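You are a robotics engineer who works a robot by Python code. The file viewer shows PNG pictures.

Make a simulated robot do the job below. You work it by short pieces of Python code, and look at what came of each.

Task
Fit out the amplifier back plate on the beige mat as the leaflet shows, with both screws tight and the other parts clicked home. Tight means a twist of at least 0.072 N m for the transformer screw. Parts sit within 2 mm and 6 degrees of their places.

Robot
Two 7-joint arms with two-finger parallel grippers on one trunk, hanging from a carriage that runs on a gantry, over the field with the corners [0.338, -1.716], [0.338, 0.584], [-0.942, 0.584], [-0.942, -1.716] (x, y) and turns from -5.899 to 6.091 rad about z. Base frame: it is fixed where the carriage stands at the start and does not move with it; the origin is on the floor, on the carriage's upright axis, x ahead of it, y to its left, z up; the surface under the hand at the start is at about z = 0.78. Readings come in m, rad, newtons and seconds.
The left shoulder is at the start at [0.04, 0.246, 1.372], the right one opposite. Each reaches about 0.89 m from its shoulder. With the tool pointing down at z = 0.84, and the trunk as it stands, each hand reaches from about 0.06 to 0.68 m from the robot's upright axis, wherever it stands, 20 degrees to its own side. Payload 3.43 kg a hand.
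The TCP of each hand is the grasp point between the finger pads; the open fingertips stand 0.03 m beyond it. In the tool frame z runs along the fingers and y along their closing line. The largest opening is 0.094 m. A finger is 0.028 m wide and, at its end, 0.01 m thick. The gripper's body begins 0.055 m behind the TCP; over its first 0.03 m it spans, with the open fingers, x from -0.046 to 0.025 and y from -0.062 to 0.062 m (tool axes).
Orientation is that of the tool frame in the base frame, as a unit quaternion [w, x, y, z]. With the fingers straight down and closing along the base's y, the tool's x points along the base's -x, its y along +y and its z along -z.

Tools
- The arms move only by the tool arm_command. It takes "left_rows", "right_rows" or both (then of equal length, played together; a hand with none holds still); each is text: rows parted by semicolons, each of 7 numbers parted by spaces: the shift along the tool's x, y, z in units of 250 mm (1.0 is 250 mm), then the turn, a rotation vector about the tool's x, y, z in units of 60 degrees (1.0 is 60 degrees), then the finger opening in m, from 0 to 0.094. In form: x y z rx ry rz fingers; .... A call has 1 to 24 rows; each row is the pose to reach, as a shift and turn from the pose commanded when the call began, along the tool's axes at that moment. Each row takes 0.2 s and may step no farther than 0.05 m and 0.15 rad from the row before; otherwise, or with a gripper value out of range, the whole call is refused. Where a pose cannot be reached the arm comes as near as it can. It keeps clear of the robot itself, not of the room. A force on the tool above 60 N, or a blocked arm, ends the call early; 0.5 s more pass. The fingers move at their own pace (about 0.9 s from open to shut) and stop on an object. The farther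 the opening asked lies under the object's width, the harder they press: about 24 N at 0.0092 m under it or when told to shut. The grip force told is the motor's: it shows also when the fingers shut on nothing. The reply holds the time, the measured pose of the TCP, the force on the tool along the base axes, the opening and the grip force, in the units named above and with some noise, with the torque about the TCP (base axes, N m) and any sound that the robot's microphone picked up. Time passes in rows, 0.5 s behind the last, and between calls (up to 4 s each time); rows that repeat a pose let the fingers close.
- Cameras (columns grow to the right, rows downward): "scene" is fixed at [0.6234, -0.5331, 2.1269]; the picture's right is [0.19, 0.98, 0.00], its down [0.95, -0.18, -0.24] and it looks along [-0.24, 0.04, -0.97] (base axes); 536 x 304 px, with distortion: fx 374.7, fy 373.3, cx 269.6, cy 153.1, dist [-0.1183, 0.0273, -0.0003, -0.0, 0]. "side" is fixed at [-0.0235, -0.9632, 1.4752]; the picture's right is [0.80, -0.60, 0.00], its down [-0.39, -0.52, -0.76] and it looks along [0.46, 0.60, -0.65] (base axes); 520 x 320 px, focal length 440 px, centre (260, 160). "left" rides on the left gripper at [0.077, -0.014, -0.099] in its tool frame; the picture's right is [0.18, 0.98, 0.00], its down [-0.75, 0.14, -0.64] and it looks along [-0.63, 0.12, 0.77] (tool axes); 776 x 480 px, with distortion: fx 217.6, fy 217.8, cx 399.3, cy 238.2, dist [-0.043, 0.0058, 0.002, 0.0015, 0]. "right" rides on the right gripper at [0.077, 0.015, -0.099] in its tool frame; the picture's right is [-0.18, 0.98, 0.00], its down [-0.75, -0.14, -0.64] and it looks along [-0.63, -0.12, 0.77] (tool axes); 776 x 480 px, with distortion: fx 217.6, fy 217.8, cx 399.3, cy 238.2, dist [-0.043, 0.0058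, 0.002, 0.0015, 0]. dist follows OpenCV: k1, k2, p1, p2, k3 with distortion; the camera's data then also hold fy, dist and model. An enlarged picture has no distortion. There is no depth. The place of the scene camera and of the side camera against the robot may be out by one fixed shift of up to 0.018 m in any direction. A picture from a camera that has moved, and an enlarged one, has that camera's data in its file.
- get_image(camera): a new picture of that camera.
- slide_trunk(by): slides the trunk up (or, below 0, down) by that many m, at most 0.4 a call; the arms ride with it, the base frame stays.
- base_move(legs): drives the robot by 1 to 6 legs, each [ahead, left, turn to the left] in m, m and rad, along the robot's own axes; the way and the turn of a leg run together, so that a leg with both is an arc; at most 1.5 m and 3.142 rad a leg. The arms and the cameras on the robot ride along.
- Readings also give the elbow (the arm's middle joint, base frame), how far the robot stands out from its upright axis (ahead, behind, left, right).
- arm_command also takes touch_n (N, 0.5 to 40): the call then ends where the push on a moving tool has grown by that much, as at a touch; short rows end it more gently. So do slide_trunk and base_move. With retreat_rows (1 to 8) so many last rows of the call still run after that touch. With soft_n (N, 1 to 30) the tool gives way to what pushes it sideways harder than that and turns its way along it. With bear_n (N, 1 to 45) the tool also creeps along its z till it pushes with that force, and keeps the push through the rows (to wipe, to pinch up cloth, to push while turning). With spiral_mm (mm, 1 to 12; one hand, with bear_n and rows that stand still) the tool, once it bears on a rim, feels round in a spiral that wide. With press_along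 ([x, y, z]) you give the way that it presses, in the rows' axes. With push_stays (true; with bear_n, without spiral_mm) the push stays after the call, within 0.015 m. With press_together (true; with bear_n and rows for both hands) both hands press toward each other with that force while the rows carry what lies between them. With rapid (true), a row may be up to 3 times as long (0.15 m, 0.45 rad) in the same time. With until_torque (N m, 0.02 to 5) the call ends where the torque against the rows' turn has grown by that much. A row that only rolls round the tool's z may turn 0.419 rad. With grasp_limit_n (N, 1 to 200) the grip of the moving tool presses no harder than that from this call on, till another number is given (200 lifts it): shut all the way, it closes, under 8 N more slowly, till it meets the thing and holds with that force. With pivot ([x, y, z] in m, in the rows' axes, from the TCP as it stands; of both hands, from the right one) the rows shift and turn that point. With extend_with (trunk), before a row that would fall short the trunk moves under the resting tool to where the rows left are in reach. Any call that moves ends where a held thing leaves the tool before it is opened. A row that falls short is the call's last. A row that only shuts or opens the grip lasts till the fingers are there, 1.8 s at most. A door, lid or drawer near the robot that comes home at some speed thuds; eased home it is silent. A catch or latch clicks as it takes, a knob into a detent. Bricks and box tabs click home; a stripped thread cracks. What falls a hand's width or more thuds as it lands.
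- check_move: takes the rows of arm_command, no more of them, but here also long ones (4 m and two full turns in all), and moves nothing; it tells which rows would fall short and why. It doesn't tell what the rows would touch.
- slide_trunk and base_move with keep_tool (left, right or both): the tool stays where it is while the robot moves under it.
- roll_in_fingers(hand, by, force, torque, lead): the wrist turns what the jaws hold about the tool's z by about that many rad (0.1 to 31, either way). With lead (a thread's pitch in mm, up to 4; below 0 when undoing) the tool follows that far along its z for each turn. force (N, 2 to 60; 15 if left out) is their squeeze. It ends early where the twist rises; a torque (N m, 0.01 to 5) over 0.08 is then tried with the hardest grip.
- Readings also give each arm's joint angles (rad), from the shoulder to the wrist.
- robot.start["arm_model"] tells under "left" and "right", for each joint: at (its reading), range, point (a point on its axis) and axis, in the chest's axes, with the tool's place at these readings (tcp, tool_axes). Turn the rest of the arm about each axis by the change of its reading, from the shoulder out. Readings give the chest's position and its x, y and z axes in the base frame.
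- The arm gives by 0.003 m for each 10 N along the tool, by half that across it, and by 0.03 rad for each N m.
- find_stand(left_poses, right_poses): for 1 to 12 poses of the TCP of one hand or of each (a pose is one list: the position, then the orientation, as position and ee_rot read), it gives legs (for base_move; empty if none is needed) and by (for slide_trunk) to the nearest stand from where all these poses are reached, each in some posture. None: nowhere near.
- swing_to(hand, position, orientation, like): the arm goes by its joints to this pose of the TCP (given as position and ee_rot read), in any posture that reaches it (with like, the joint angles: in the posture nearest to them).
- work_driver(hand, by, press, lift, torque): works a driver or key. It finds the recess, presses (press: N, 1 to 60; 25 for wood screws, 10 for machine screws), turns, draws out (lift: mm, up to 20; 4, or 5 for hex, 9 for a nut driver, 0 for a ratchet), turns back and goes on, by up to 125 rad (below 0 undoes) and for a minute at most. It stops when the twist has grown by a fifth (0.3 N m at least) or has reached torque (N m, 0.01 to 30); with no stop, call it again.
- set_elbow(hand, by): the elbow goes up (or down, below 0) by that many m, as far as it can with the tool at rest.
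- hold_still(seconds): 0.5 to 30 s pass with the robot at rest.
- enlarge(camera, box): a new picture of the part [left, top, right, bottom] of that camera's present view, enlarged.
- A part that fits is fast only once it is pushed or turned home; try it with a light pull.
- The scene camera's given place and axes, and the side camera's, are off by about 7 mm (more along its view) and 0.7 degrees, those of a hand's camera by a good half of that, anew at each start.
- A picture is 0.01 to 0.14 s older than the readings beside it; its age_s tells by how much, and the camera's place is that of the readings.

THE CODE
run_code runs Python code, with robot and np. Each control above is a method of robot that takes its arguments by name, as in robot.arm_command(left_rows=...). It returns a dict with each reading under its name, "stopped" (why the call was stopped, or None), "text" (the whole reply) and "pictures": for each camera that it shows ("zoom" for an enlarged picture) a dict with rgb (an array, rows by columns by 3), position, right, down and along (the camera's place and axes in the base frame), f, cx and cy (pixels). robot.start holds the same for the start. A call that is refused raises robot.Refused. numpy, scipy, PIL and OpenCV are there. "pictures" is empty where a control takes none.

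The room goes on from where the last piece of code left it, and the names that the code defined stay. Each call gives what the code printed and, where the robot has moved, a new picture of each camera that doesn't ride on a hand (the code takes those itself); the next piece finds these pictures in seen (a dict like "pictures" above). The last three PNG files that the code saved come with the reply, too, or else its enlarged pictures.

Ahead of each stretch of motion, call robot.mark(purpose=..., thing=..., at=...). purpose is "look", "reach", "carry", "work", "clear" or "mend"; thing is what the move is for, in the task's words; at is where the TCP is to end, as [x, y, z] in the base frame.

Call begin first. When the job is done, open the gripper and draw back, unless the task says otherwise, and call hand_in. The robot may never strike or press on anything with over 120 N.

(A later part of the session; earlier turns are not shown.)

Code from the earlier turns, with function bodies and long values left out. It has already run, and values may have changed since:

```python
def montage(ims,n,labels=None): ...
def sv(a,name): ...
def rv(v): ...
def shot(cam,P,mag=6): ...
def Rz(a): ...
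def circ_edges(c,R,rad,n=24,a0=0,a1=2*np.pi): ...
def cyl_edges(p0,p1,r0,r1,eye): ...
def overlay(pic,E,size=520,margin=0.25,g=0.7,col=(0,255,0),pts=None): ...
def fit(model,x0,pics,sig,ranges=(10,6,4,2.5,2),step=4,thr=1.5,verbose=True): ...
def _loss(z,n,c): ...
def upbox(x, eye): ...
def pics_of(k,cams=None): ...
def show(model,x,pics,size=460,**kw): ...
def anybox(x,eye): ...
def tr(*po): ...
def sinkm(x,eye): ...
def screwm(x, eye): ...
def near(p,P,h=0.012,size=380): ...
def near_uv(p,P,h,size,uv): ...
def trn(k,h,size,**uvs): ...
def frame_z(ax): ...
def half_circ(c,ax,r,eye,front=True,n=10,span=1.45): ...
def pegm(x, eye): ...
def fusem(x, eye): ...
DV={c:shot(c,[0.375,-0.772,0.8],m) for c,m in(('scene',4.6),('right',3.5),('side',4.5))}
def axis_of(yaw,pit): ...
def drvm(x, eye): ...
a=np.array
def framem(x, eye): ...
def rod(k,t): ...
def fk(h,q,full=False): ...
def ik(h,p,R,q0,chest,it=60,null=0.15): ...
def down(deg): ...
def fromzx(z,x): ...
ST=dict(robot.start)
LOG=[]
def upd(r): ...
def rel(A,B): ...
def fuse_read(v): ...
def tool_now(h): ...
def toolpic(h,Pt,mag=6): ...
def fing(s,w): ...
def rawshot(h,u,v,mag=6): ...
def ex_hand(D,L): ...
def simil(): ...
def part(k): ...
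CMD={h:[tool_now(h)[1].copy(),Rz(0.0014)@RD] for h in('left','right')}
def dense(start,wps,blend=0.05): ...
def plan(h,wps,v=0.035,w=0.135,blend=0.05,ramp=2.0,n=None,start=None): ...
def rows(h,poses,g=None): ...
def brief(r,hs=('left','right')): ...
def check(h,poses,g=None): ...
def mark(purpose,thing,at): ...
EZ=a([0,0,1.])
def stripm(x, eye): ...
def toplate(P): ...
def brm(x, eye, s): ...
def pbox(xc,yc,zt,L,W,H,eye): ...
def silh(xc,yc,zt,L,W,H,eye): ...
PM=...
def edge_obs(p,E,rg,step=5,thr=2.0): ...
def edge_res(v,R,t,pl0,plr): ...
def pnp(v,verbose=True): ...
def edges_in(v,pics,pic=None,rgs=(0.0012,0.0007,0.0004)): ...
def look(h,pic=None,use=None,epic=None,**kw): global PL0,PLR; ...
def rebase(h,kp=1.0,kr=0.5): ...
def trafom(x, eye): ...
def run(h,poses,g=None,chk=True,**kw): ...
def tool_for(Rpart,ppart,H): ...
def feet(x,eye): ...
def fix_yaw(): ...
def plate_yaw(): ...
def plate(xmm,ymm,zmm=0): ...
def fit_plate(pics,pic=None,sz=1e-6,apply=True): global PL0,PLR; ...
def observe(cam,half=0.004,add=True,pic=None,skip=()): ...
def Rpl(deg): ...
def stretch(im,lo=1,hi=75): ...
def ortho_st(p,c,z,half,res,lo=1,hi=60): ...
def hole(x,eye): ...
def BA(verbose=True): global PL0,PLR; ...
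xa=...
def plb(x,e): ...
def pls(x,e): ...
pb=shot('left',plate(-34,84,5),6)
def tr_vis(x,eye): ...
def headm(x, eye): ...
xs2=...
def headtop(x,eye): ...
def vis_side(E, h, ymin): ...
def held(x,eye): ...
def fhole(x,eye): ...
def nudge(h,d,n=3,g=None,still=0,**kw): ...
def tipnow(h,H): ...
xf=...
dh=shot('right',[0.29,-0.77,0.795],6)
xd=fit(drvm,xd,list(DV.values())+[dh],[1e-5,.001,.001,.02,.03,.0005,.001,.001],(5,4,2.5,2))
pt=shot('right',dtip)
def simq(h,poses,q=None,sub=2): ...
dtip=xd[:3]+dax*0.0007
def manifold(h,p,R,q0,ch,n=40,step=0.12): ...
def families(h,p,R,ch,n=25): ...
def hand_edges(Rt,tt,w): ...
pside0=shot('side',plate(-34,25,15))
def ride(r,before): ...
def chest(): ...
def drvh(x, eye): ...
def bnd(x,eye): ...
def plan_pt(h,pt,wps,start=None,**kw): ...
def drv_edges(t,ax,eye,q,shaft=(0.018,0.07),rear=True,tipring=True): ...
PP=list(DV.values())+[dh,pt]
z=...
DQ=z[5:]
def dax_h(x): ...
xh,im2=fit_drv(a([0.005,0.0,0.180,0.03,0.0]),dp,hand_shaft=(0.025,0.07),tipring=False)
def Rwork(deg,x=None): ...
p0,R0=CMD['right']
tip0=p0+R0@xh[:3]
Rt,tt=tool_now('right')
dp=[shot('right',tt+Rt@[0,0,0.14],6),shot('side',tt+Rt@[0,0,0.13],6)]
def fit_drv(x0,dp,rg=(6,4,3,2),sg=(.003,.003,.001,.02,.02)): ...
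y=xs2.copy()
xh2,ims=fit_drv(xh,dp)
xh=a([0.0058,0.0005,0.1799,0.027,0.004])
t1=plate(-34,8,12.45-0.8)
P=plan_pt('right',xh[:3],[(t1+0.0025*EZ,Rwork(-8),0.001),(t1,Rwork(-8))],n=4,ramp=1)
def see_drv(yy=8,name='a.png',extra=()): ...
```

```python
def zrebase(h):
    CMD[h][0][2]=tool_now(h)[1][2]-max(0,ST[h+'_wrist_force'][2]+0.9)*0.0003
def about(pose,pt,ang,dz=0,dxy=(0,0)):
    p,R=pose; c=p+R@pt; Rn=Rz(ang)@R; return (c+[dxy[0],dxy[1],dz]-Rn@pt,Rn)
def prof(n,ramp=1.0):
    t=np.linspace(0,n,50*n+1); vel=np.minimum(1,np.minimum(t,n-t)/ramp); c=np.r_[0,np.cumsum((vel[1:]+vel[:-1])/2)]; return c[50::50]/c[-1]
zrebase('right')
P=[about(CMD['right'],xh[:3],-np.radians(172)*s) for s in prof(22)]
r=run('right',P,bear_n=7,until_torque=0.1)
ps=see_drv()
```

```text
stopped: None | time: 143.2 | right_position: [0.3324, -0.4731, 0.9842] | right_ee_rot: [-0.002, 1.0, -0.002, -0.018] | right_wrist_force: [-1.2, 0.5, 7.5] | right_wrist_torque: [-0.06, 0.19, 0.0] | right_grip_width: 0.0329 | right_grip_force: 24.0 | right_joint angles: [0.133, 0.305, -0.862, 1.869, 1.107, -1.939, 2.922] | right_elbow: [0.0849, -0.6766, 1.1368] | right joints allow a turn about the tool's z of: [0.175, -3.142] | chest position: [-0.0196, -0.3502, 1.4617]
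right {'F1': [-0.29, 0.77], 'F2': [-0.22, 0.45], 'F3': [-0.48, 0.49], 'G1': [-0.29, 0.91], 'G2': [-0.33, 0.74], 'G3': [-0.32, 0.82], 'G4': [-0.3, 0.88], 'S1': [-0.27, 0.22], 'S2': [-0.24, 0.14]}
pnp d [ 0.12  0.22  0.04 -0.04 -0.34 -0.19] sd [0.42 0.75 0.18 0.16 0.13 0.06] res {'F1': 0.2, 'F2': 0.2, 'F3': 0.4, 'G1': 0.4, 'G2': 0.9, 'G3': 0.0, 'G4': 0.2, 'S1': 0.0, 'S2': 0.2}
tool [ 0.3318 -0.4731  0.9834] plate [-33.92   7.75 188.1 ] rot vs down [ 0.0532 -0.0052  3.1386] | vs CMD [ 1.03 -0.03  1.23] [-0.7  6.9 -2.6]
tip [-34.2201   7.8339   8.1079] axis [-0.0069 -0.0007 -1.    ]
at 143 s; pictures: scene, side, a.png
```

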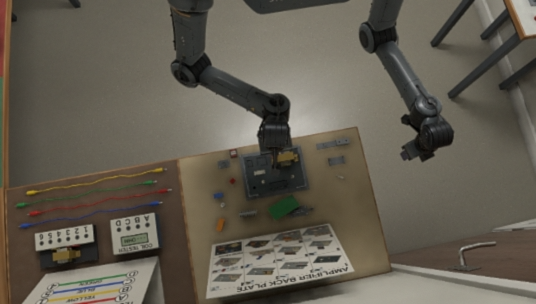

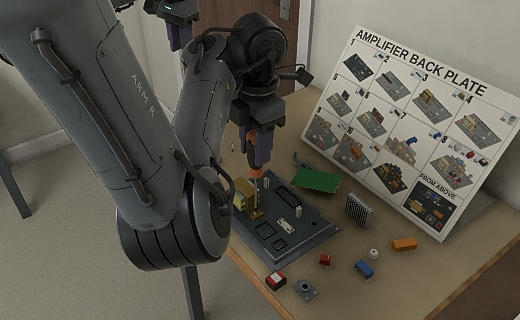

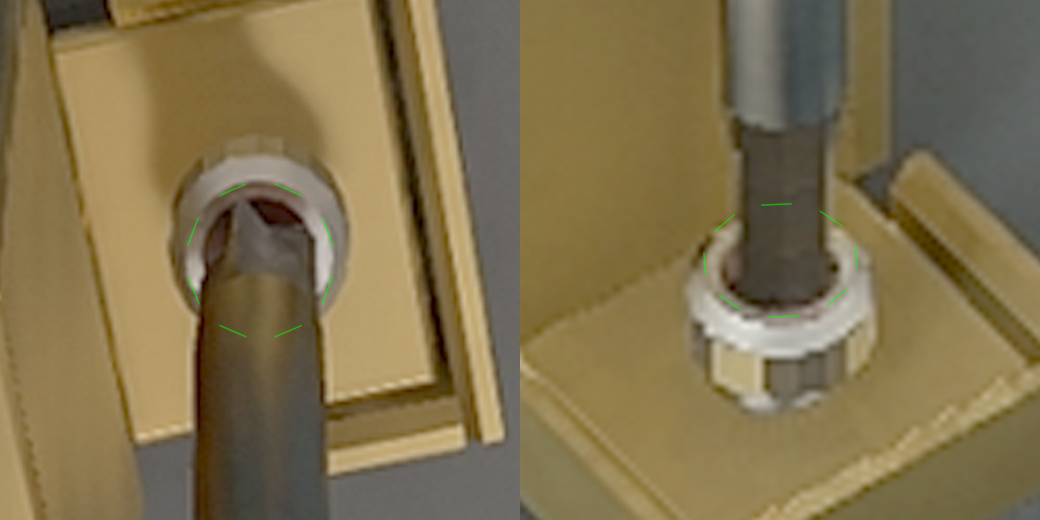

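```python
def yaw_now(): 
    R=CMD['right'][1]; d=np.degrees(np.arctan2(-R[1,0],-R[0,0])); return d-360 if d>90 else d
def backstroke(deg,yy,lift=3.8):
    Rt,tt=tool_now('right'); ztip=(tt+Rt@xh[:3])[2]; zrebase('right')
    p0,R0=CMD['right']; dz=ztip+lift/1000-(p0+R0@xh[:3])[2]
    P=[about((p0,R0),xh[:3],0.03,dz*0.7),about((p0,R0),xh[:3],0.06,dz)]
    n=int(np.ceil(np.radians(deg)/0.38))+2
    P+=[about((p0,R0),xh[:3],0.06+(np.radians(deg)-0.06)*s,dz) for s in prof(n,2)]
    return run('right',P,rapid=True)
def head_z(yy,ps,z0):
    y=xs2.copy(); y[:3]=plate(-34,yy,z0)
    m=lambda x,e:half_circ(a(x[:3])-EZ*0.0043,EZ,0.0045,e,n=10,span=1.3)+half_circ(a(x[:3])-EZ*0.0011,EZ,0.0045,e,n=10,span=1.3)+half_circ(a(x[:3]),EZ,0.0029,e,n=8,span=1.1)+cyl_edges(a(x[:3])-EZ*0.0011,a(x[:3])-EZ*0.0043,0.0045,0.0045,e)
    x=fit(m,y[:3],ps,[.0004,.0004,.0006],(3,2,1.5),step=2,verbose=False); print('head',toplate(x)); return toplate(x)
HZ=[head_z(8,ps,12.2)]
r=backstroke(184,8)
ps=see_drv(); HZ.append(head_z(8,ps,12.2))
```

```text
head [-34.0168   8.0324  11.8847]
stopped: None | time: 146.1 | right_position: [0.3324, -0.4731, 0.9883] | right_ee_rot: [0.012, -0.035, 0.999, -0.003] | right_wrist_force: [0.3, -0.6, -0.6] | right_wrist_torque: [-0.02, 0.02, -0.01] | right_grip_width: 0.0329 | right_grip_force: 23.9 | right_joint angles: [-0.14, 0.103, -0.426, 1.977, 0.091, -1.789, 0.276] | right_elbow: [0.0032, -0.6211, 1.1243] | right joints allow a turn about the tool's z of: [3.316, -0.175] | chest position: [-0.0198, -0.3501, 1.4617]
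right {'F1': [-0.91, 0.65], 'F2': [-1.16, 0.39], 'F3': [-1.5, 0.55], 'G1': [-0.88, 0.7], 'G2': [-0.84, 0.68], 'G3': [-0.95, 0.72], 'G4': [-0.9, 0.68], 'S1': [-1.34, -0.14], 'S2': [-1.35, -0.29]}
pnp d [ 1.46 -0.29 -0.75  0.6  -0.08 -0.39] sd [0.44 0.74 0.14 0.15 0.14 0.06] res {'F1': 0.4, 'F2': 0.5, 'F3': 0.8, 'G1': 0.2, 'G2': 0.8, 'G3': 0.4, 'G4': 0.4, 'S1': 0.2, 'S2': 0.5}
tool [ 0.3327 -0.4724  0.987 ] plate [-33.07   8.5  191.69] rot vs down [-0.0065 -0.0257  0.0697] | vs CMD [ 0.    0.21 -0.21] [-3.5  1.3 -0.2]
tip [-34.2328   7.5827  11.7055] axis [-0.0013 -0.0035 -1.    ]
head [-34.0187   8.1169  11.7039]
at 146 s; pictures: scene, side, a.png
```

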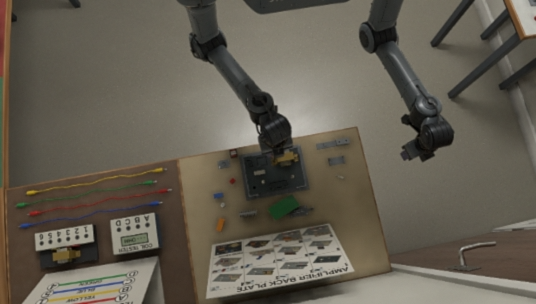

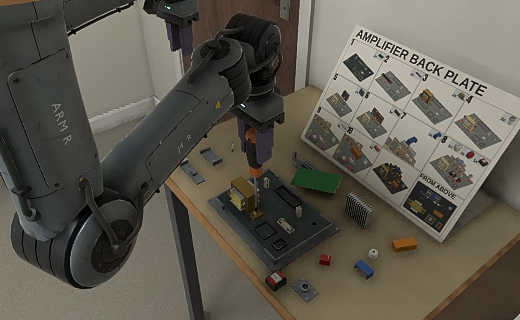

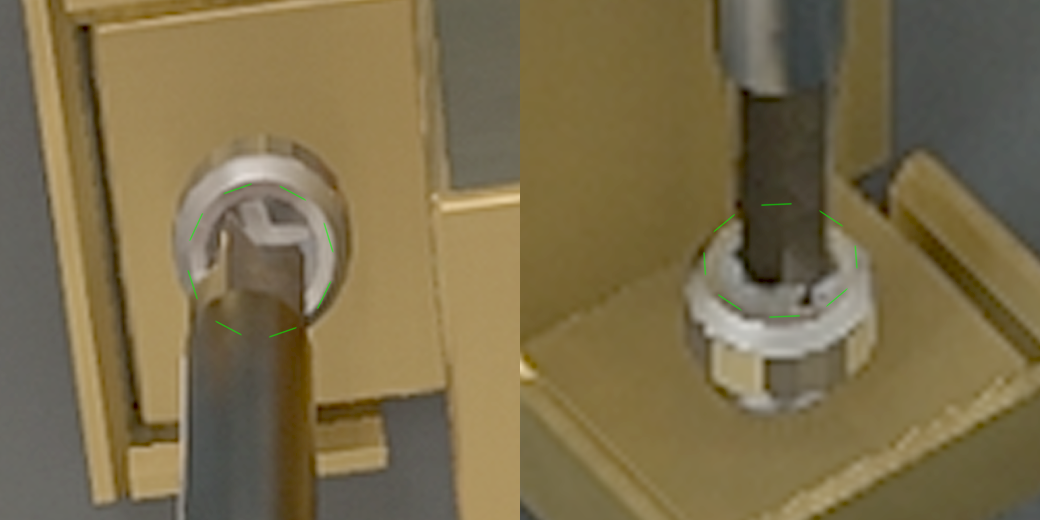

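```python
import io,contextlib
def quiet(f,*a_,**k):
    with contextlib.redirect_stdout(io.StringIO()): return f(*a_,**k)
def status(tag,yy,z0,extra=()):
    ps=quiet(see_drv,yy,'a.png',extra); t=tipnow('right',xh[:3]); hz=quiet(head_z,yy,[p for p in ps if yy==8 or p.cam!='side'],z0); r=LOG[-1]
    print(tag,'t',r['time'],'tip',np.round(t,2),'head',np.round(hz,2),'F',r['right_wrist_force'],'T',r['right_wrist_torque'],'yaw %.0f'%np.degrees(np.arctan2(-tool_now('right')[0][1,0],-tool_now('right')[0][0,0])),r['stopped'],{k:v for k,v in r.items() if 'sound' in k or 'hear' in k},r['right_joint angles'][4:])
    return t,hz
def stroke(deg=184,lim=0.1):
    P=[about(CMD['right'],xh[:3],0,-0.002)]+[about(CMD['right'],xh[:3],-np.radians(deg)*s,-0.002) for s in prof(int(np.ceil(np.radians(deg)/0.147))+1)]
    return quiet(run,'right',P,bear_n=7,until_torque=lim)
hz=11.8
for i in range(3):
    if i:
        quiet(backstroke,184,8); t,h_=status('back',8,hz)
        if np.hypot(t[0]+34,t[1]-8)>1.3: break
    r=stroke(); t,h_=status('turn',8,hz-0.4); hz=h_[2]
    if r['stopped'] or np.hypot(t[0]+34,t[1]-8)>1.5: break
```

```text
turn t 151.4 tip [-34.34   7.8    7.66] head [-34.02   8.02  11.43] F [-0.4, 0.6, 5.4] T [-0.05, 0.19, -0.02] yaw -180 None {} [1.117, -1.937, 2.915]
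back t 154.5 tip [-34.73   7.4   10.33] head [-34.01   8.09  11.32] F [-0.2, -0.8, -0.6] T [-0.01, -0.01, 0.01] yaw 4 None {} [0.099, -1.785, 0.265]
turn t 159.7 tip [-34.55   7.82   7.26] head [-34.     8.01  10.99] F [-0.6, 1.2, 4.4] T [0.17, 0.09, -0.02] yaw -179 None {} [1.122, -1.941, 2.901]
back t 162.6 tip [-34.38   6.97  10.79] head [-34.08   7.98  10.95] F [-0.7, 0.3, -1.5] T [0.0, -0.02, -0.02] yaw 4 None {} [0.103, -1.782, 0.265]
turn t 167.9 tip [-34.57   7.82   6.86] head [-34.07   7.93  10.69] F [0.1, 1.6, 4.6] T [0.1, 0.16, -0.06] yaw -180 None {} [1.131, -1.941, 2.894]
at 168 s; pictures: scene, side, a.png
```

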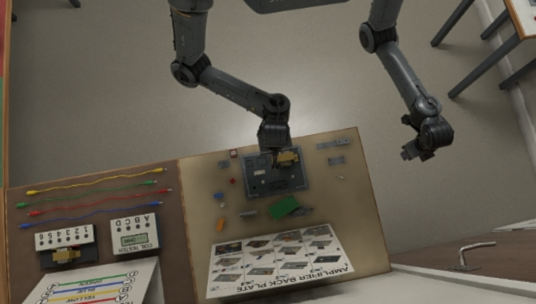

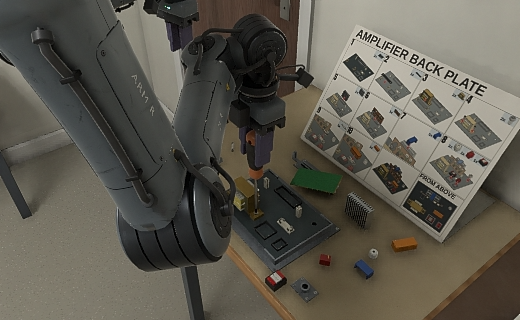

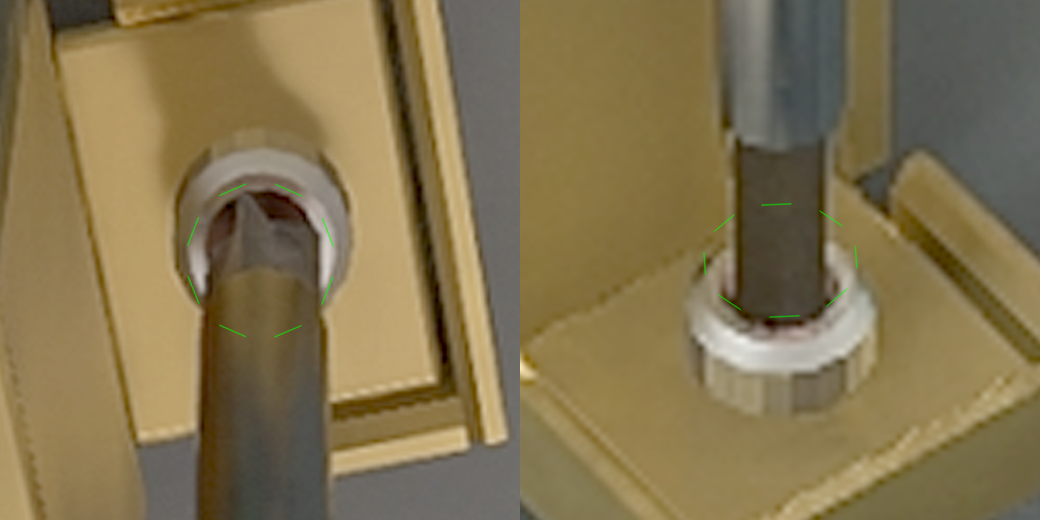

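```python
pfa=shot('right',plate(-34,8,5)); pfb=shot('right',plate(-34,46,35),4.5); pfc=shot('side',plate(-34,30,25))
xT=fit(lambda x,e:trafom(x,e)[:-30],np.r_[plate(-34.2,46,52.5),0,0,-np.pi/2,xa[6:]],[pfb,pfc,pside0],[.0007]*3+[.003,.003,.01]+[1e-6]*6,(5,4,2.5,2)); print(toplate(xT[:3]))
def footm(x,e):
    return [(plate(-42,x[0],x[1]),plate(-39.5,x[0],x[1])),(plate(-28.5,x[0],x[1]),plate(-26,x[0],x[1]))]
ims=[]
for zf in(4.0,5.0,6.0):
    E=footm([toplate(xT[:3])[1]-29.4,zf],0)
    ims.append(overlay(pside0,E,420,0.3,0.5))
for zf in(4.0,5.0,6.0):
    ims.append(overlay(pb,circ_edges(xf[:3]*[1,1,0]+[0,0,plate(0,0,zf)[2]],np.eye(3),0.0033,24)[::2],420,0.5,0.6))
sv(montage(ims,3),'a.png')
```

```text
fit [ 0.3315 -0.4343  0.8477 -0.0009 -0.0044 -1.5659  0.0587  0.0274  0.049   0.0919  0.0198  0.003 ] med 0.53 n 528
[-34.2024  46.5797  52.3811]
at 168 s; pictures: a.png
```

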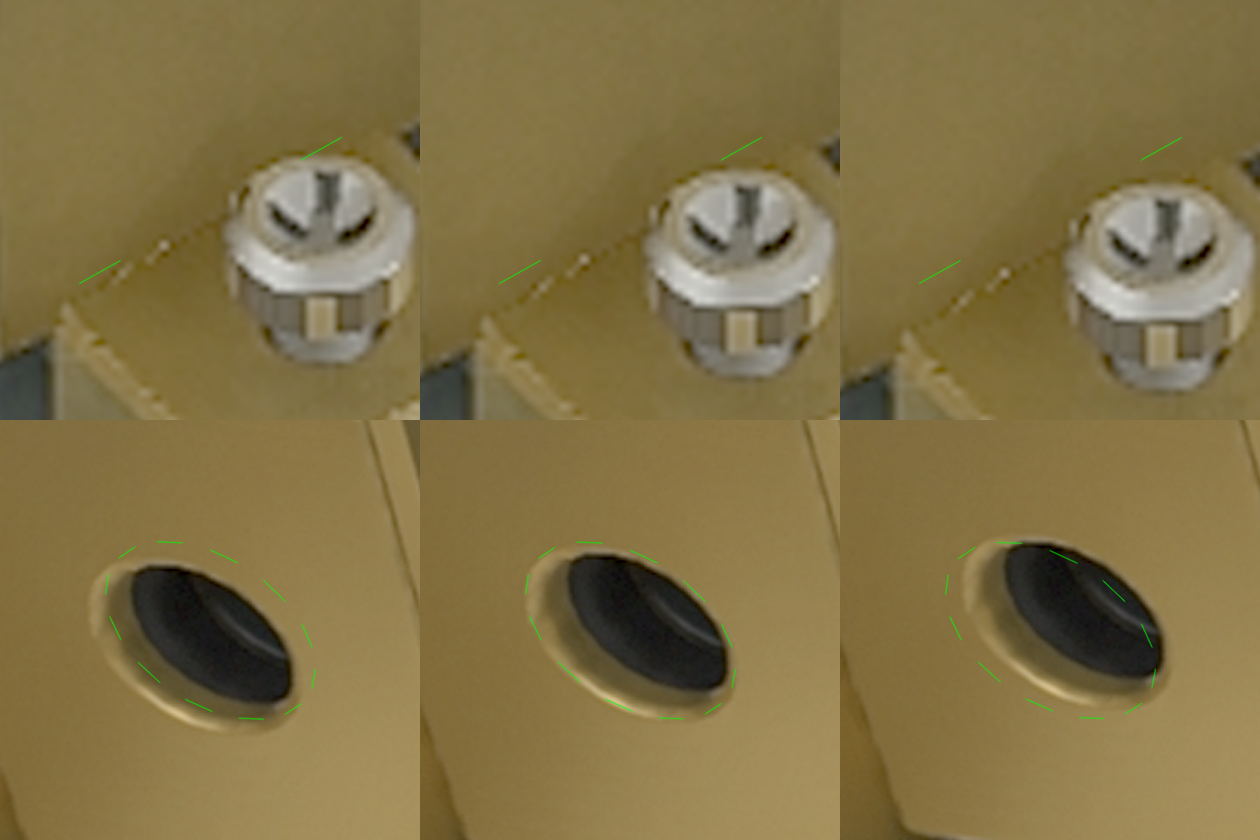

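```python
CMD['right'][0]+=0
def backstroke(deg,yy,lift=3.8,dxy=(0,0)):
    Rt,tt=tool_now('right'); ztip=(tt+Rt@xh[:3])[2]; zrebase('right')
    p0,R0=CMD['right']; dz=ztip+lift/1000-(p0+R0@xh[:3])[2]; dxy=a(dxy)/1000
    P=[about((p0,R0),xh[:3],0.03,dz*0.7,dxy),about((p0,R0),xh[:3],0.06,dz,dxy)]
    n=int(np.ceil(np.radians(deg)/0.38))+2
    P+=[about((p0,R0),xh[:3],0.06+(np.radians(deg)-0.06)*s,dz,dxy) for s in prof(n,2)]
    return run('right',P,rapid=True)
dxy=(0.35,0.6)
for i in range(3):
    quiet(backstroke,184,8,dxy=dxy); t,h_=status('back',8,hz); dxy=(0,0)
    if np.hypot(t[0]+34,t[1]-8)>1.3 or i==2: break
    r=stroke(); t,h_=status('turn',8,hz-0.4); hz=h_[2]
    if r['stopped'] or np.hypot(t[0]+34,t[1]-8)>1.5: break
```

```text
back t 170.8 tip [-34.15   6.88   9.73] head [-34.11   7.95  10.62] F [-0.5, 1.4, -0.7] T [0.02, -0.01, 0.01] yaw 4 None {} [0.103, -1.782, 0.264]
turn t 176.1 tip [-34.68   7.84   6.44] head [-34.09   7.92  10.39] F [0.2, -0.2, 6.0] T [0.02, 0.06, 0.01] yaw 180 None {} [1.127, -1.943, 2.908]
back t 179.2 tip [-34.86   7.95   8.67] head [-34.08   7.99  10.29] F [0.4, -0.2, -0.8] T [-0.02, -0.03, -0.01] yaw 4 None {} [0.105, -1.782, 0.264]
turn t 184.5 tip [-34.62   7.87   6.02] head [-34.07   7.98   9.95] F [-1.5, 0.8, 5.5] T [0.15, 0.2, 0.03] yaw 180 None {} [1.131, -1.937, 2.909]
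back t 187.6 tip [-34.89   7.68   8.52] head [-34.08   8.03   9.82] F [0.2, -0.4, -0.3] T [0.0, 0.0, 0.02] yaw 4 None {} [0.108, -1.778, 0.267]
at 188 s; pictures: scene, side, a.png
```

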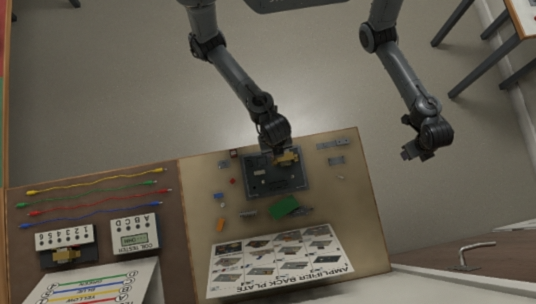

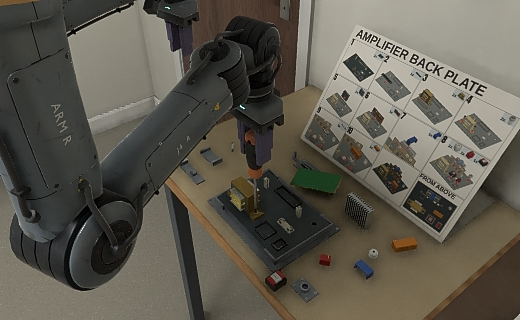

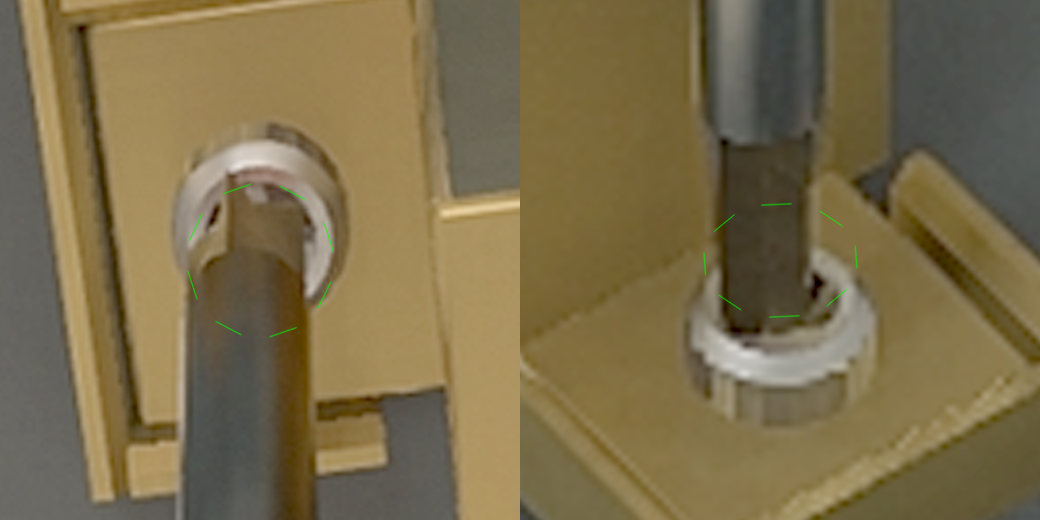

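```python
def slow(deg,first,lim=0.06,rate=0.075,bear=8,dxy=(0,0)):
    if not first: zrebase('right')
    dz=-0.0015 if first else 0; dxy=a(dxy)/1000
    P=([about(CMD['right'],xh[:3],0,dz,dxy)] if first else [])+[about(CMD['right'],xh[:3],-np.radians(deg)*s,dz,dxy) for s in prof(int(np.ceil(np.radians(deg)/rate))+1)]
    return quiet(run,'right',P,bear_n=bear,until_torque=lim)
r=slow(92,True,dxy=(0.4,0.1)); t,h_=status('slow',8,hz-0.2)
if not r['stopped']:
    r=slow(92,False); t,h_=status('slow',8,hz-0.4)
print({k:v_ for k,v_ in r.items() if k not in('text','pictures') and not k.startswith(('left'))})
```

```text
slow t 193.0 tip [-33.79   7.37   6.08] head [-34.01   7.98   9.69] F [-0.4, 0.2, 8.6] T [0.02, 0.19, -0.03] yaw -88 None {} [0.665, -1.843, 1.576]
slow t 198.1 tip [-34.67   7.7    5.63] head [-34.1    7.89   9.59] F [-0.8, -0.4, 9.1] T [0.0, 0.13, -0.01] yaw 180 None {} [1.133, -1.941, 2.901]
{'stopped': None, 'time': 198.1, 'right_position': [0.331, -0.473, 0.9807], 'right_ee_rot': [-0.002, 1.0, 0.0, -0.018], 'right_wrist_force': [-0.8, -0.4, 9.1], 'right_wrist_torque': [0.0, 0.13, -0.01], 'right_grip_width': 0.0329, 'right_grip_force': 24.6, 'right_joint angles': [0.14, 0.307, -0.873, 1.857, 1.133, -1.941, 2.901], 'right_elbow': [0.0827, -0.6735, 1.1391], "right joints allow a turn about the tool's z of": [0.175, -3.142], 'trunk travel left (down, up)': [-0.695, 0.086], 'robot x, y, heading': [-0.0213, -0.3504, -0.003], 'stands out': [0.489, 0.094, 0.354, 0.4], 'chest position': [-0.0197, -0.3502, 1.4617], 'chest axes': [[1.0, -0.0018, 0.0001], [0.0018, 1.0, -0.0002], [-0.0001, 0.0002, 1.0]]}
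at 198 s; pictures: scene, side, a.png
```

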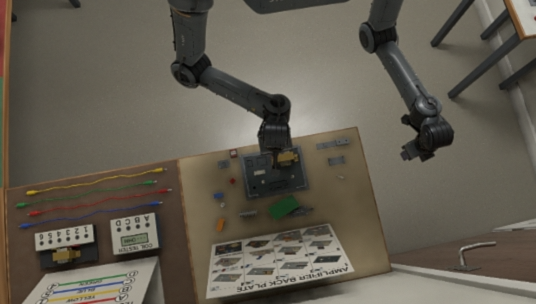

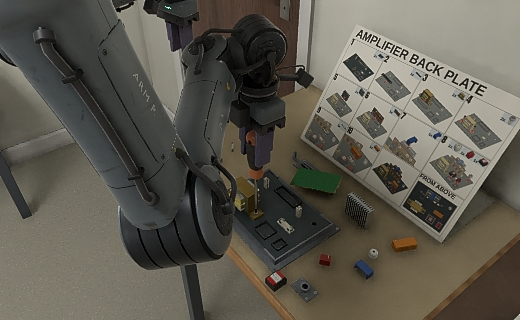

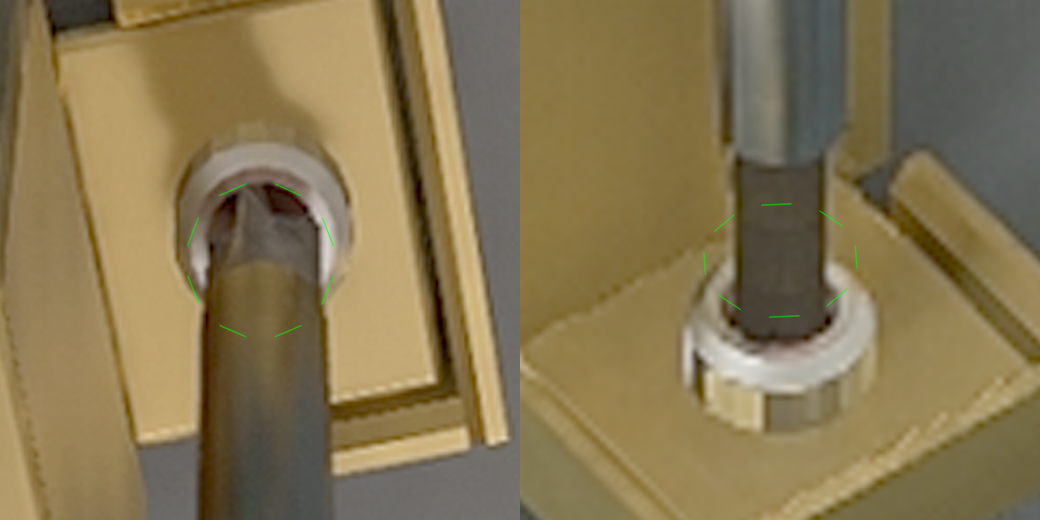

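```python
hz=h_[2]
quiet(backstroke,184,8,lift=4.2); t,h_=status('back',8,hz)
assert np.hypot(t[0]+34,t[1]-8)<1.3
r=slow(92,True); t,h_=status('slow',8,hz-0.2)
if not r['stopped']:
    r=slow(92,False); t,h_=status('slow',8,hz-0.4)
print([k for k in r if not k.startswith(('left','right'))])
```

```text
back t 201.0 tip [-34.53   7.81   9.67] head [-34.01   8.09   9.33] F [0.2, -0.4, -0.5] T [0.04, 0.01, -0.01] yaw 4 None {} [0.113, -1.784, 0.262]
slow t 206.1 tip [-33.74   7.47   5.59] head [-34.04   7.98   9.3 ] F [0.1, -0.6, 7.7] T [-0.08, 0.08, 0.02] yaw -87 None {} [0.67, -1.845, 1.578]
slow t 210.8 tip [-34.41   7.52   5.36] head [-34.04   8.04   9.22] F [-0.1, 0.1, -0.2] T [-0.02, -0.03, 0.02] yaw -155 stopped in row 17 (right hand): the torque grew by the amount asked; the commanded pose is now the measured one {} [1.025, -1.916, 2.532]
['stopped', 'text', 'time', 'trunk travel left (down, up)', 'robot x, y, heading', 'stands out', 'chest position', 'chest axes', 'stopped in row 17 (right hand)', 'pictures']
at 211 s; pictures: scene, side, a.png
```

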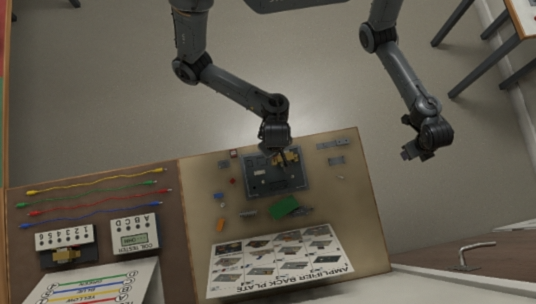

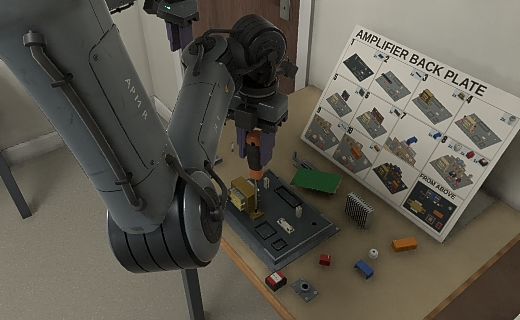

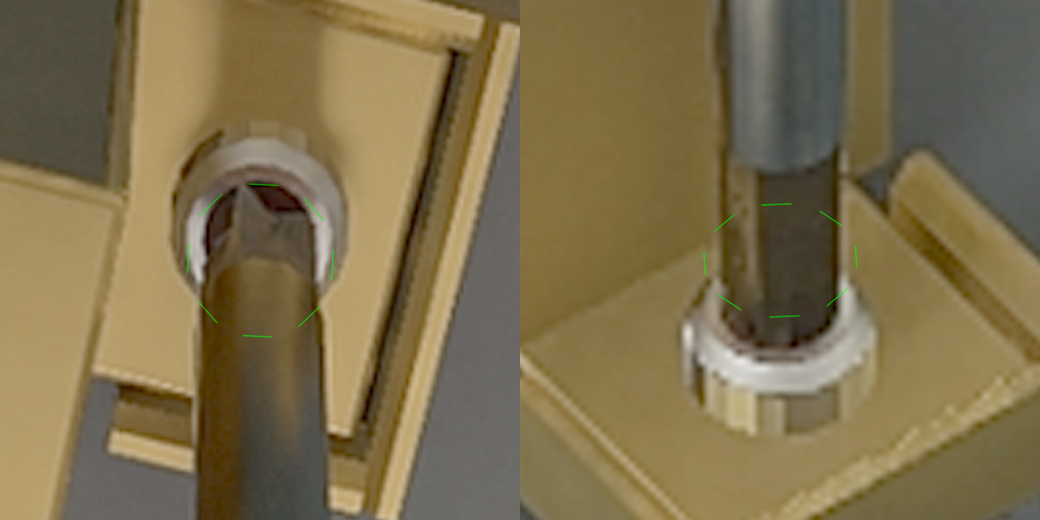

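```python
quiet(rebase,'right',1,1)
def snug(deg,lim=0.15,bear=11,rate=0.02):
    P=[tuple(CMD['right'])]*2+[about(CMD['right'],xh[:3],-np.radians(deg)*s) for s in prof(int(np.ceil(np.radians(deg)/rate))+1)]
    return quiet(run,'right',P,bear_n=bear,until_torque=lim)
r=snug(10); t,h_=status('snug',8,9.2); print(r['text'][-300:])
```

```text
snug t 214.8 tip [-34.28   7.61   5.33] head [-34.02   8.02   9.17] F [-1.9, -0.1, 11.0] T [-0.05, 0.21, 0.15] yaw -165 None {} [1.066, -1.93, 2.677]
about the tool's z of: [0.349, -2.967]
trunk travel left (down, up): [-0.695, 0.086]
robot x, y, heading: [-0.0213, -0.3504, -0.003]
stands out: [0.49, 0.094, 0.354, 0.397]
chest position: [-0.0195, -0.3502, 1.4617]
chest axes: [[1.0, -0.0017, 0.0003], [0.0017, 1.0, -0.0002], [-0.0003, 0.0002, 1.0]]
at 215 s; pictures: scene, side, a.png
```

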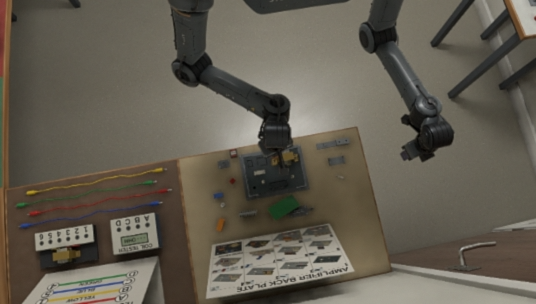

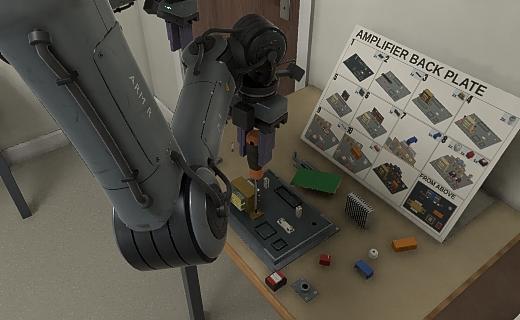

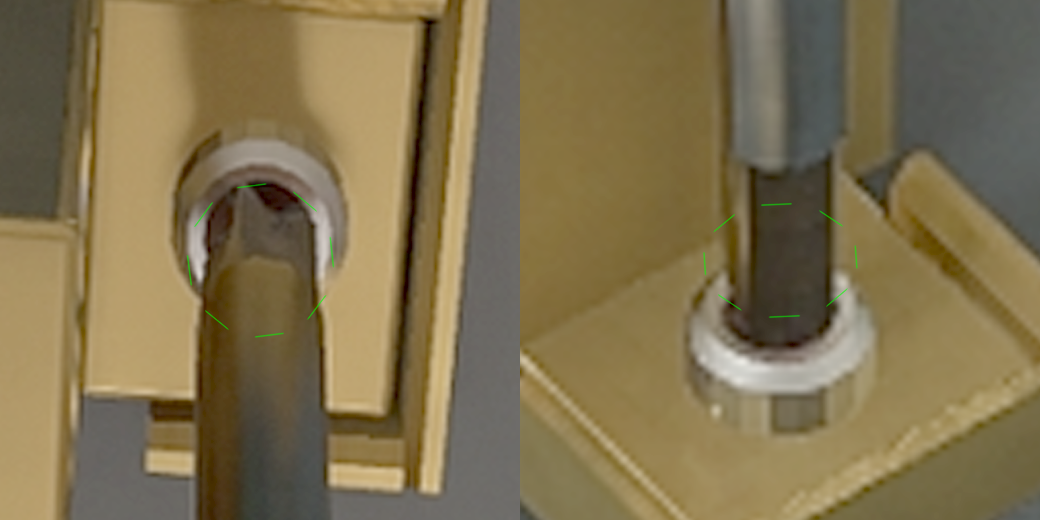

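```python
r=upd(robot.hold_still(seconds=0.5)); brief(r,('right',))
v=quiet(look,'right'); zrebase('right')
p0,R0=CMD['right']; tip0=p0+R0@xh[:3]; y0=yaw_now(); print(y0)
def toH2(yend):
    t2=plate(-34,84,12.3+3); up_=plate(0,0,66)[2]
    W=[(tip0+0.008*EZ,Rwork(y0+2),0.002),(a([tip0[0],tip0[1]-0.001,up_]),Rwork(y0+0.3*(yend-y0)),0.011),(a([t2[0],t2[1]+0.001,up_]),Rwork(y0+0.72*(yend-y0)),0.011),(t2+0.006*EZ,Rwork(yend),0.003),(t2,Rwork(yend))]
    return plan_pt('right',xh[:3],W,v=0.02,w=0.25,ramp=3)
for yend in(4,-15,-30,-45):
    P=toH2(yend); S=[about(P[-1],xh[:3],-np.radians(d)) for d in np.linspace(0,182+yend,4)[1:]]
    print(yend,len(P),check('right',P)[:260]); print('   ',check('right',P+S)[:260])
```

```text
stopped: None | time: 215.3 | right_position: [0.3325, -0.4719, 0.9806] | right_ee_rot: [0.001, 0.991, 0.132, -0.019] | right_wrist_force: [-1.6, -0.6, 10.7] | right_mean force: [-1.2, -0.01, 10.81] | right_wrist_torque: [-0.06, 0.24, 0.1] | right_grip_width: 0.0329 | right_grip_force: 24.3 | right_joint angles: [0.124, 0.297, -0.848, 1.861, 1.068, -1.93, 2.677] | right_elbow: [0.0777, -0.6741, 1.1351] | chest position: [-0.0196, -0.3502, 1.4617]
-165.12727344353266
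4 16 every row is in reach
    every row is in reach
-15 15 every row is in reach
    every row is in reach
-30 14 every row is in reach
    every row is in reach
-45 13 every row is in reach
    every row is in reach
at 215 s; pictures: scene, side, 1083_zoom.png, 1084_zoom.png, 1085_zoom.png
```

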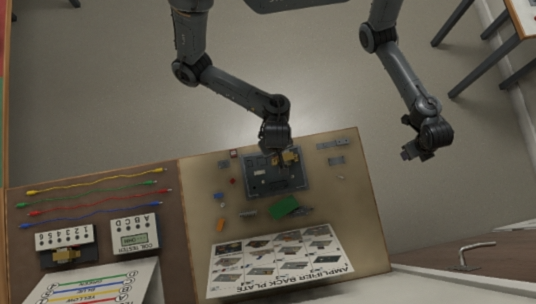

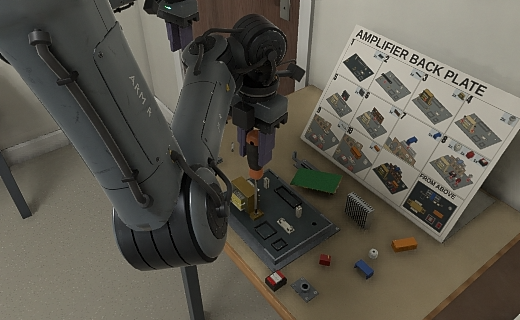

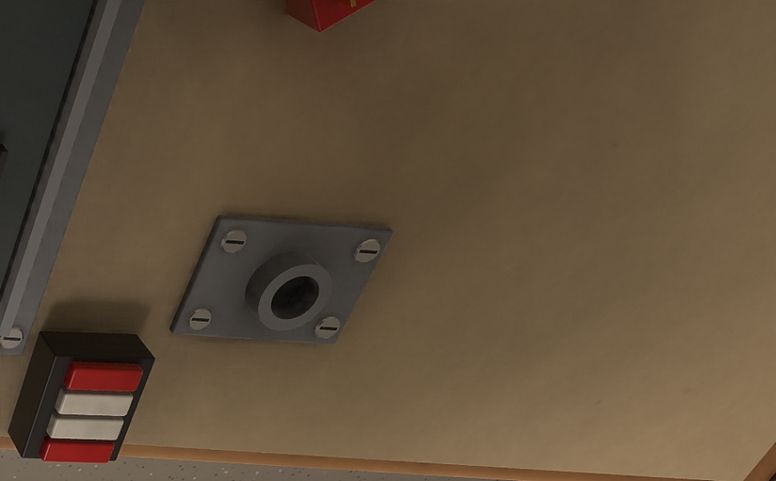

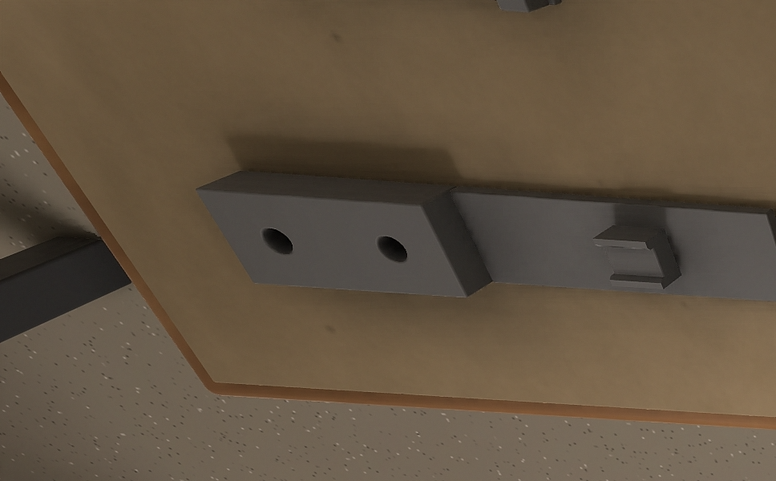

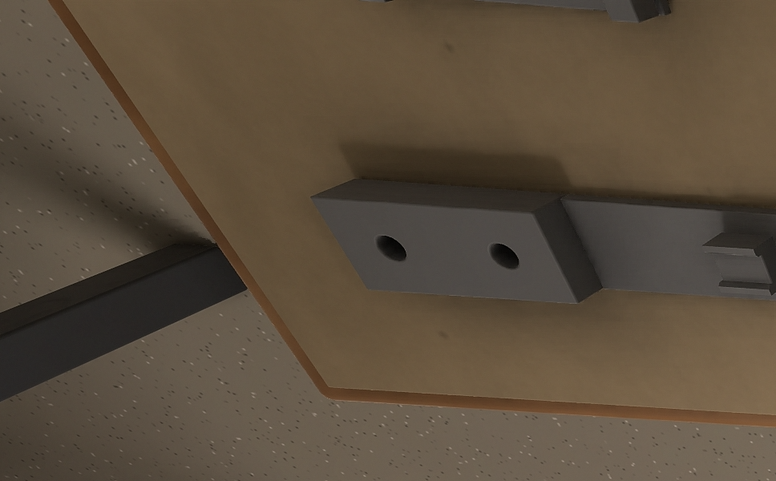

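```python
def toH2(yend):
    t2=plate(-34,84,12.3+3); up_=plate(0,0,67)[2]
    W=[(tip0+0.008*EZ,Rwork(y0+2),0.002),(a([tip0[0],tip0[1]-0.002,up_]),Rwork(y0+0.32*(yend-y0)),0.010),(a([t2[0],t2[1]+0.002,up_]),Rwork(y0+0.68*(yend-y0)),0.010),(t2,Rwork(yend))]
    return plan_pt('right',xh[:3],W,v=0.02,w=0.142,ramp=2.5)
P=toH2(0); print(len(P))
mark('carry','screwdriver',P[-1][0])
r=run('right',P)
t,h_=status('hover',84,12.3)
fit_plate({'br2':shot('right',plate(*PM['br2'][0])),'post1':shot('side',plate(*PM['post1'][0])),'post2':shot('side',plate(*PM['post2'][0])),'fh':shot('right',plate(*PM['fh'][0])),'ssock':shot('right',plate(*PM['ssock'][0])),'gh':shot('right',plate(*PM['gh'][0]))})
print(tipnow('right',xh[:3]))
p=shot('side',plate(-34,8,9)); sv(near(p,plate(-34,8,9),0.014,500),'b.png')
```

```text
23
stopped: None | time: 220.2 | right_position: [0.3327, -0.3956, 0.99] | right_ee_rot: [0.012, 0.002, 1.0, -0.002] | right_wrist_force: [0.5, 0.3, -0.6] | right_wrist_torque: [0.01, -0.01, 0.03] | right_grip_width: 0.0329 | right_grip_force: 24.7 | right_joint angles: [-0.049, 0.042, -0.574, 1.881, -0.037, -1.799, 0.614] | right_elbow: [0.0289, -0.5932, 1.1195] | right joints allow a turn about the tool's z of: [3.142, -0.524] | chest position: [-0.0198, -0.3501, 1.4618]
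hover t 220.2 tip [-33.87  84.76  14.07] head [-34.07  84.05  12.24] F [0.5, 0.3, -0.6] T [0.01, -0.01, 0.03] yaw -0 None {} [-0.037, -1.799, 0.614]
plate moved by [0.01 0.   0.45 0.  ]
PD [-0.1   0.3   0.42]
[-33.8347  84.7776  14.0746]
at 220 s; pictures: scene, side, a.png, b.png
```

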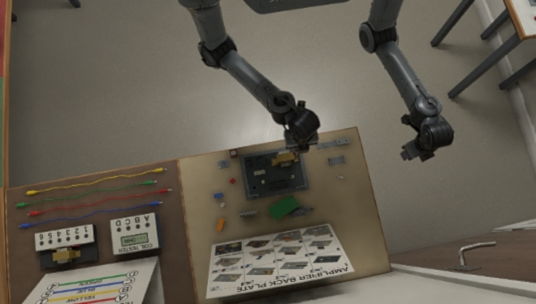

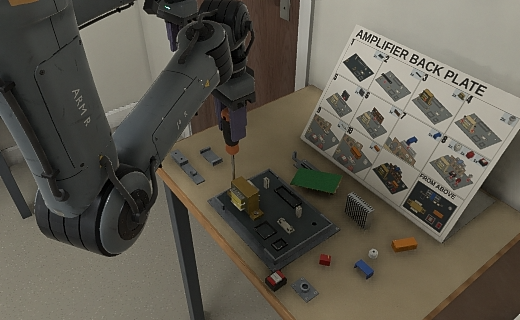

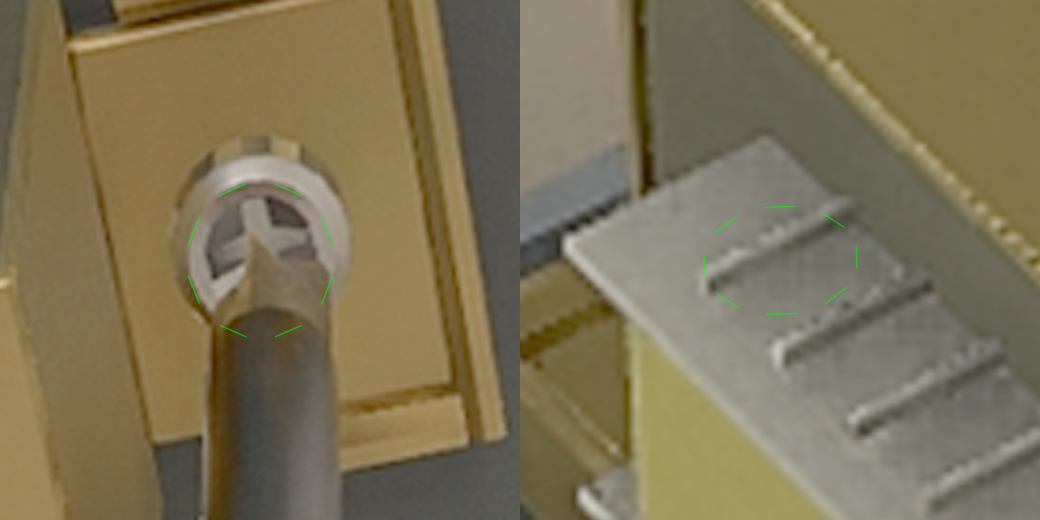

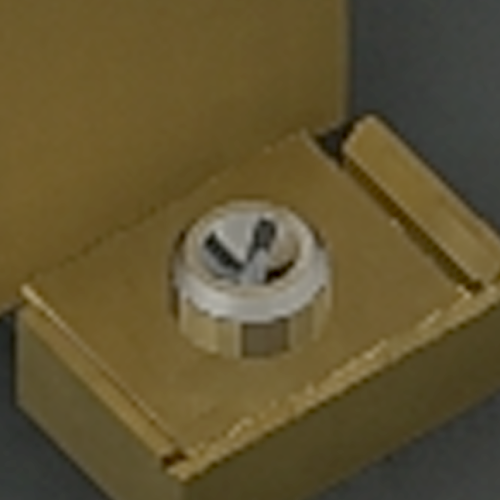

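```python
mark('work','second transformer screw',CMD['right'][0]-0.009*EZ)
dxy=a([0,-0.0004])
P=[about(CMD['right'],xh[:3],0,-0.002,dxy),about(CMD['right'],xh[:3],0,-0.003,dxy)]+[about(CMD['right'],xh[:3],-np.radians(178)*s,-0.003,dxy) for s in prof(22)]
r=quiet(run,'right',P,bear_n=7,until_torque=0.1); t,h_=status('turn',84,11.9); print(r["right joints allow a turn about the tool's z of"])
```

```text
turn t 225.5 tip [-34.19  83.71   7.99] head [-34.01  83.92  11.93] F [-0.1, -0.6, 5.3] T [-0.02, 0.11, 0.01] yaw -178 None {} [1.084, -1.925, 3.032]
[0.0, -3.491]
at 226 s; pictures: scene, side, a.png
```

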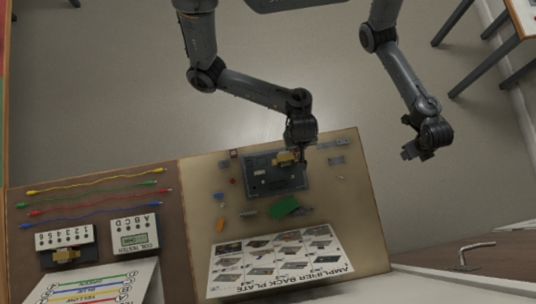

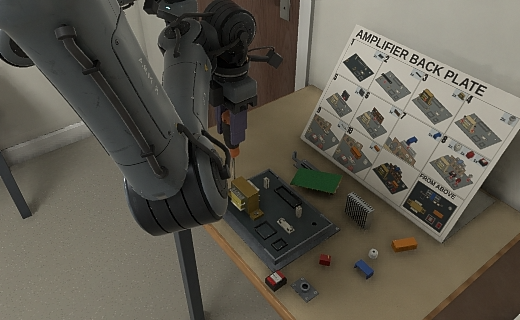

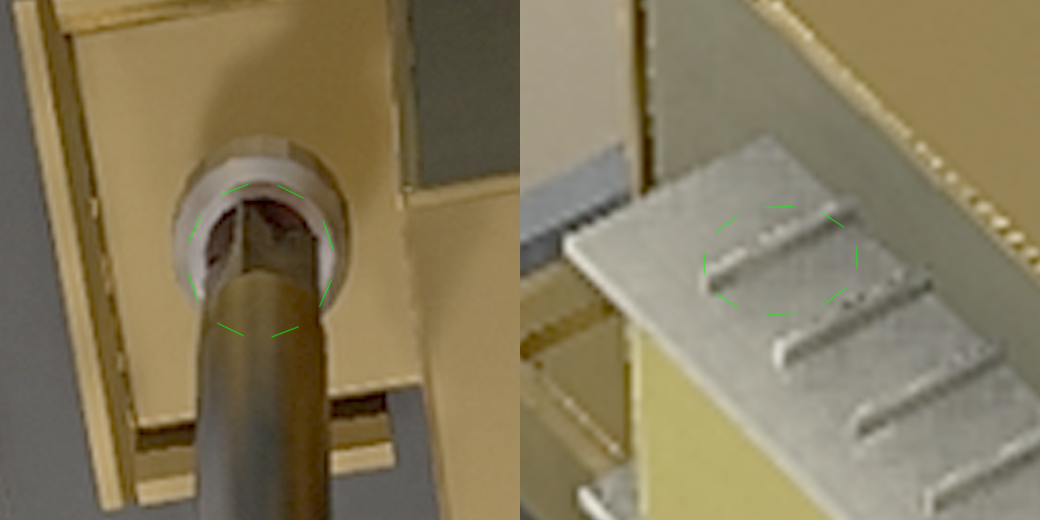

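```python
hz=11.9
def cycle(deg):
    global hz
    quiet(backstroke,184,84,lift=4.1); t,h_=status('back',84,hz)
    if np.hypot(t[0]+34,t[1]-84)>1.3: return False
    r=stroke(deg); t,h_=status('turn',84,hz-0.4); hz=t[2]+3.9
    return not(r['stopped'] or np.hypot(t[0]+34,t[1]-84)>1.3)
for deg in(176,184,184):
    if not cycle(deg): break
```

```text
back t 228.6 tip [-34.47  84.87  11.46] head [-34.    84.06  11.88] F [-0.1, 0.5, -0.6] T [0.01, -0.03, 0.04] yaw 6 None {} [0.021, -1.791, 0.475]
turn t 233.6 tip [-33.87  83.64   7.69] head [-34.02  83.99  11.59] F [0.1, -1.9, 8.0] T [-0.21, 0.01, 0.01] yaw -170 None {} [1.105, -1.936, 2.889]
back t 236.6 tip [-34.94  85.73  11.48] head [-34.09  83.98  11.53] F [-0.3, 1.0, -0.4] T [-0.02, 0.0, -0.01] yaw 14 None {} [-0.007, -1.785, 0.347]
at 237 s; pictures: scene, side, a.png
```

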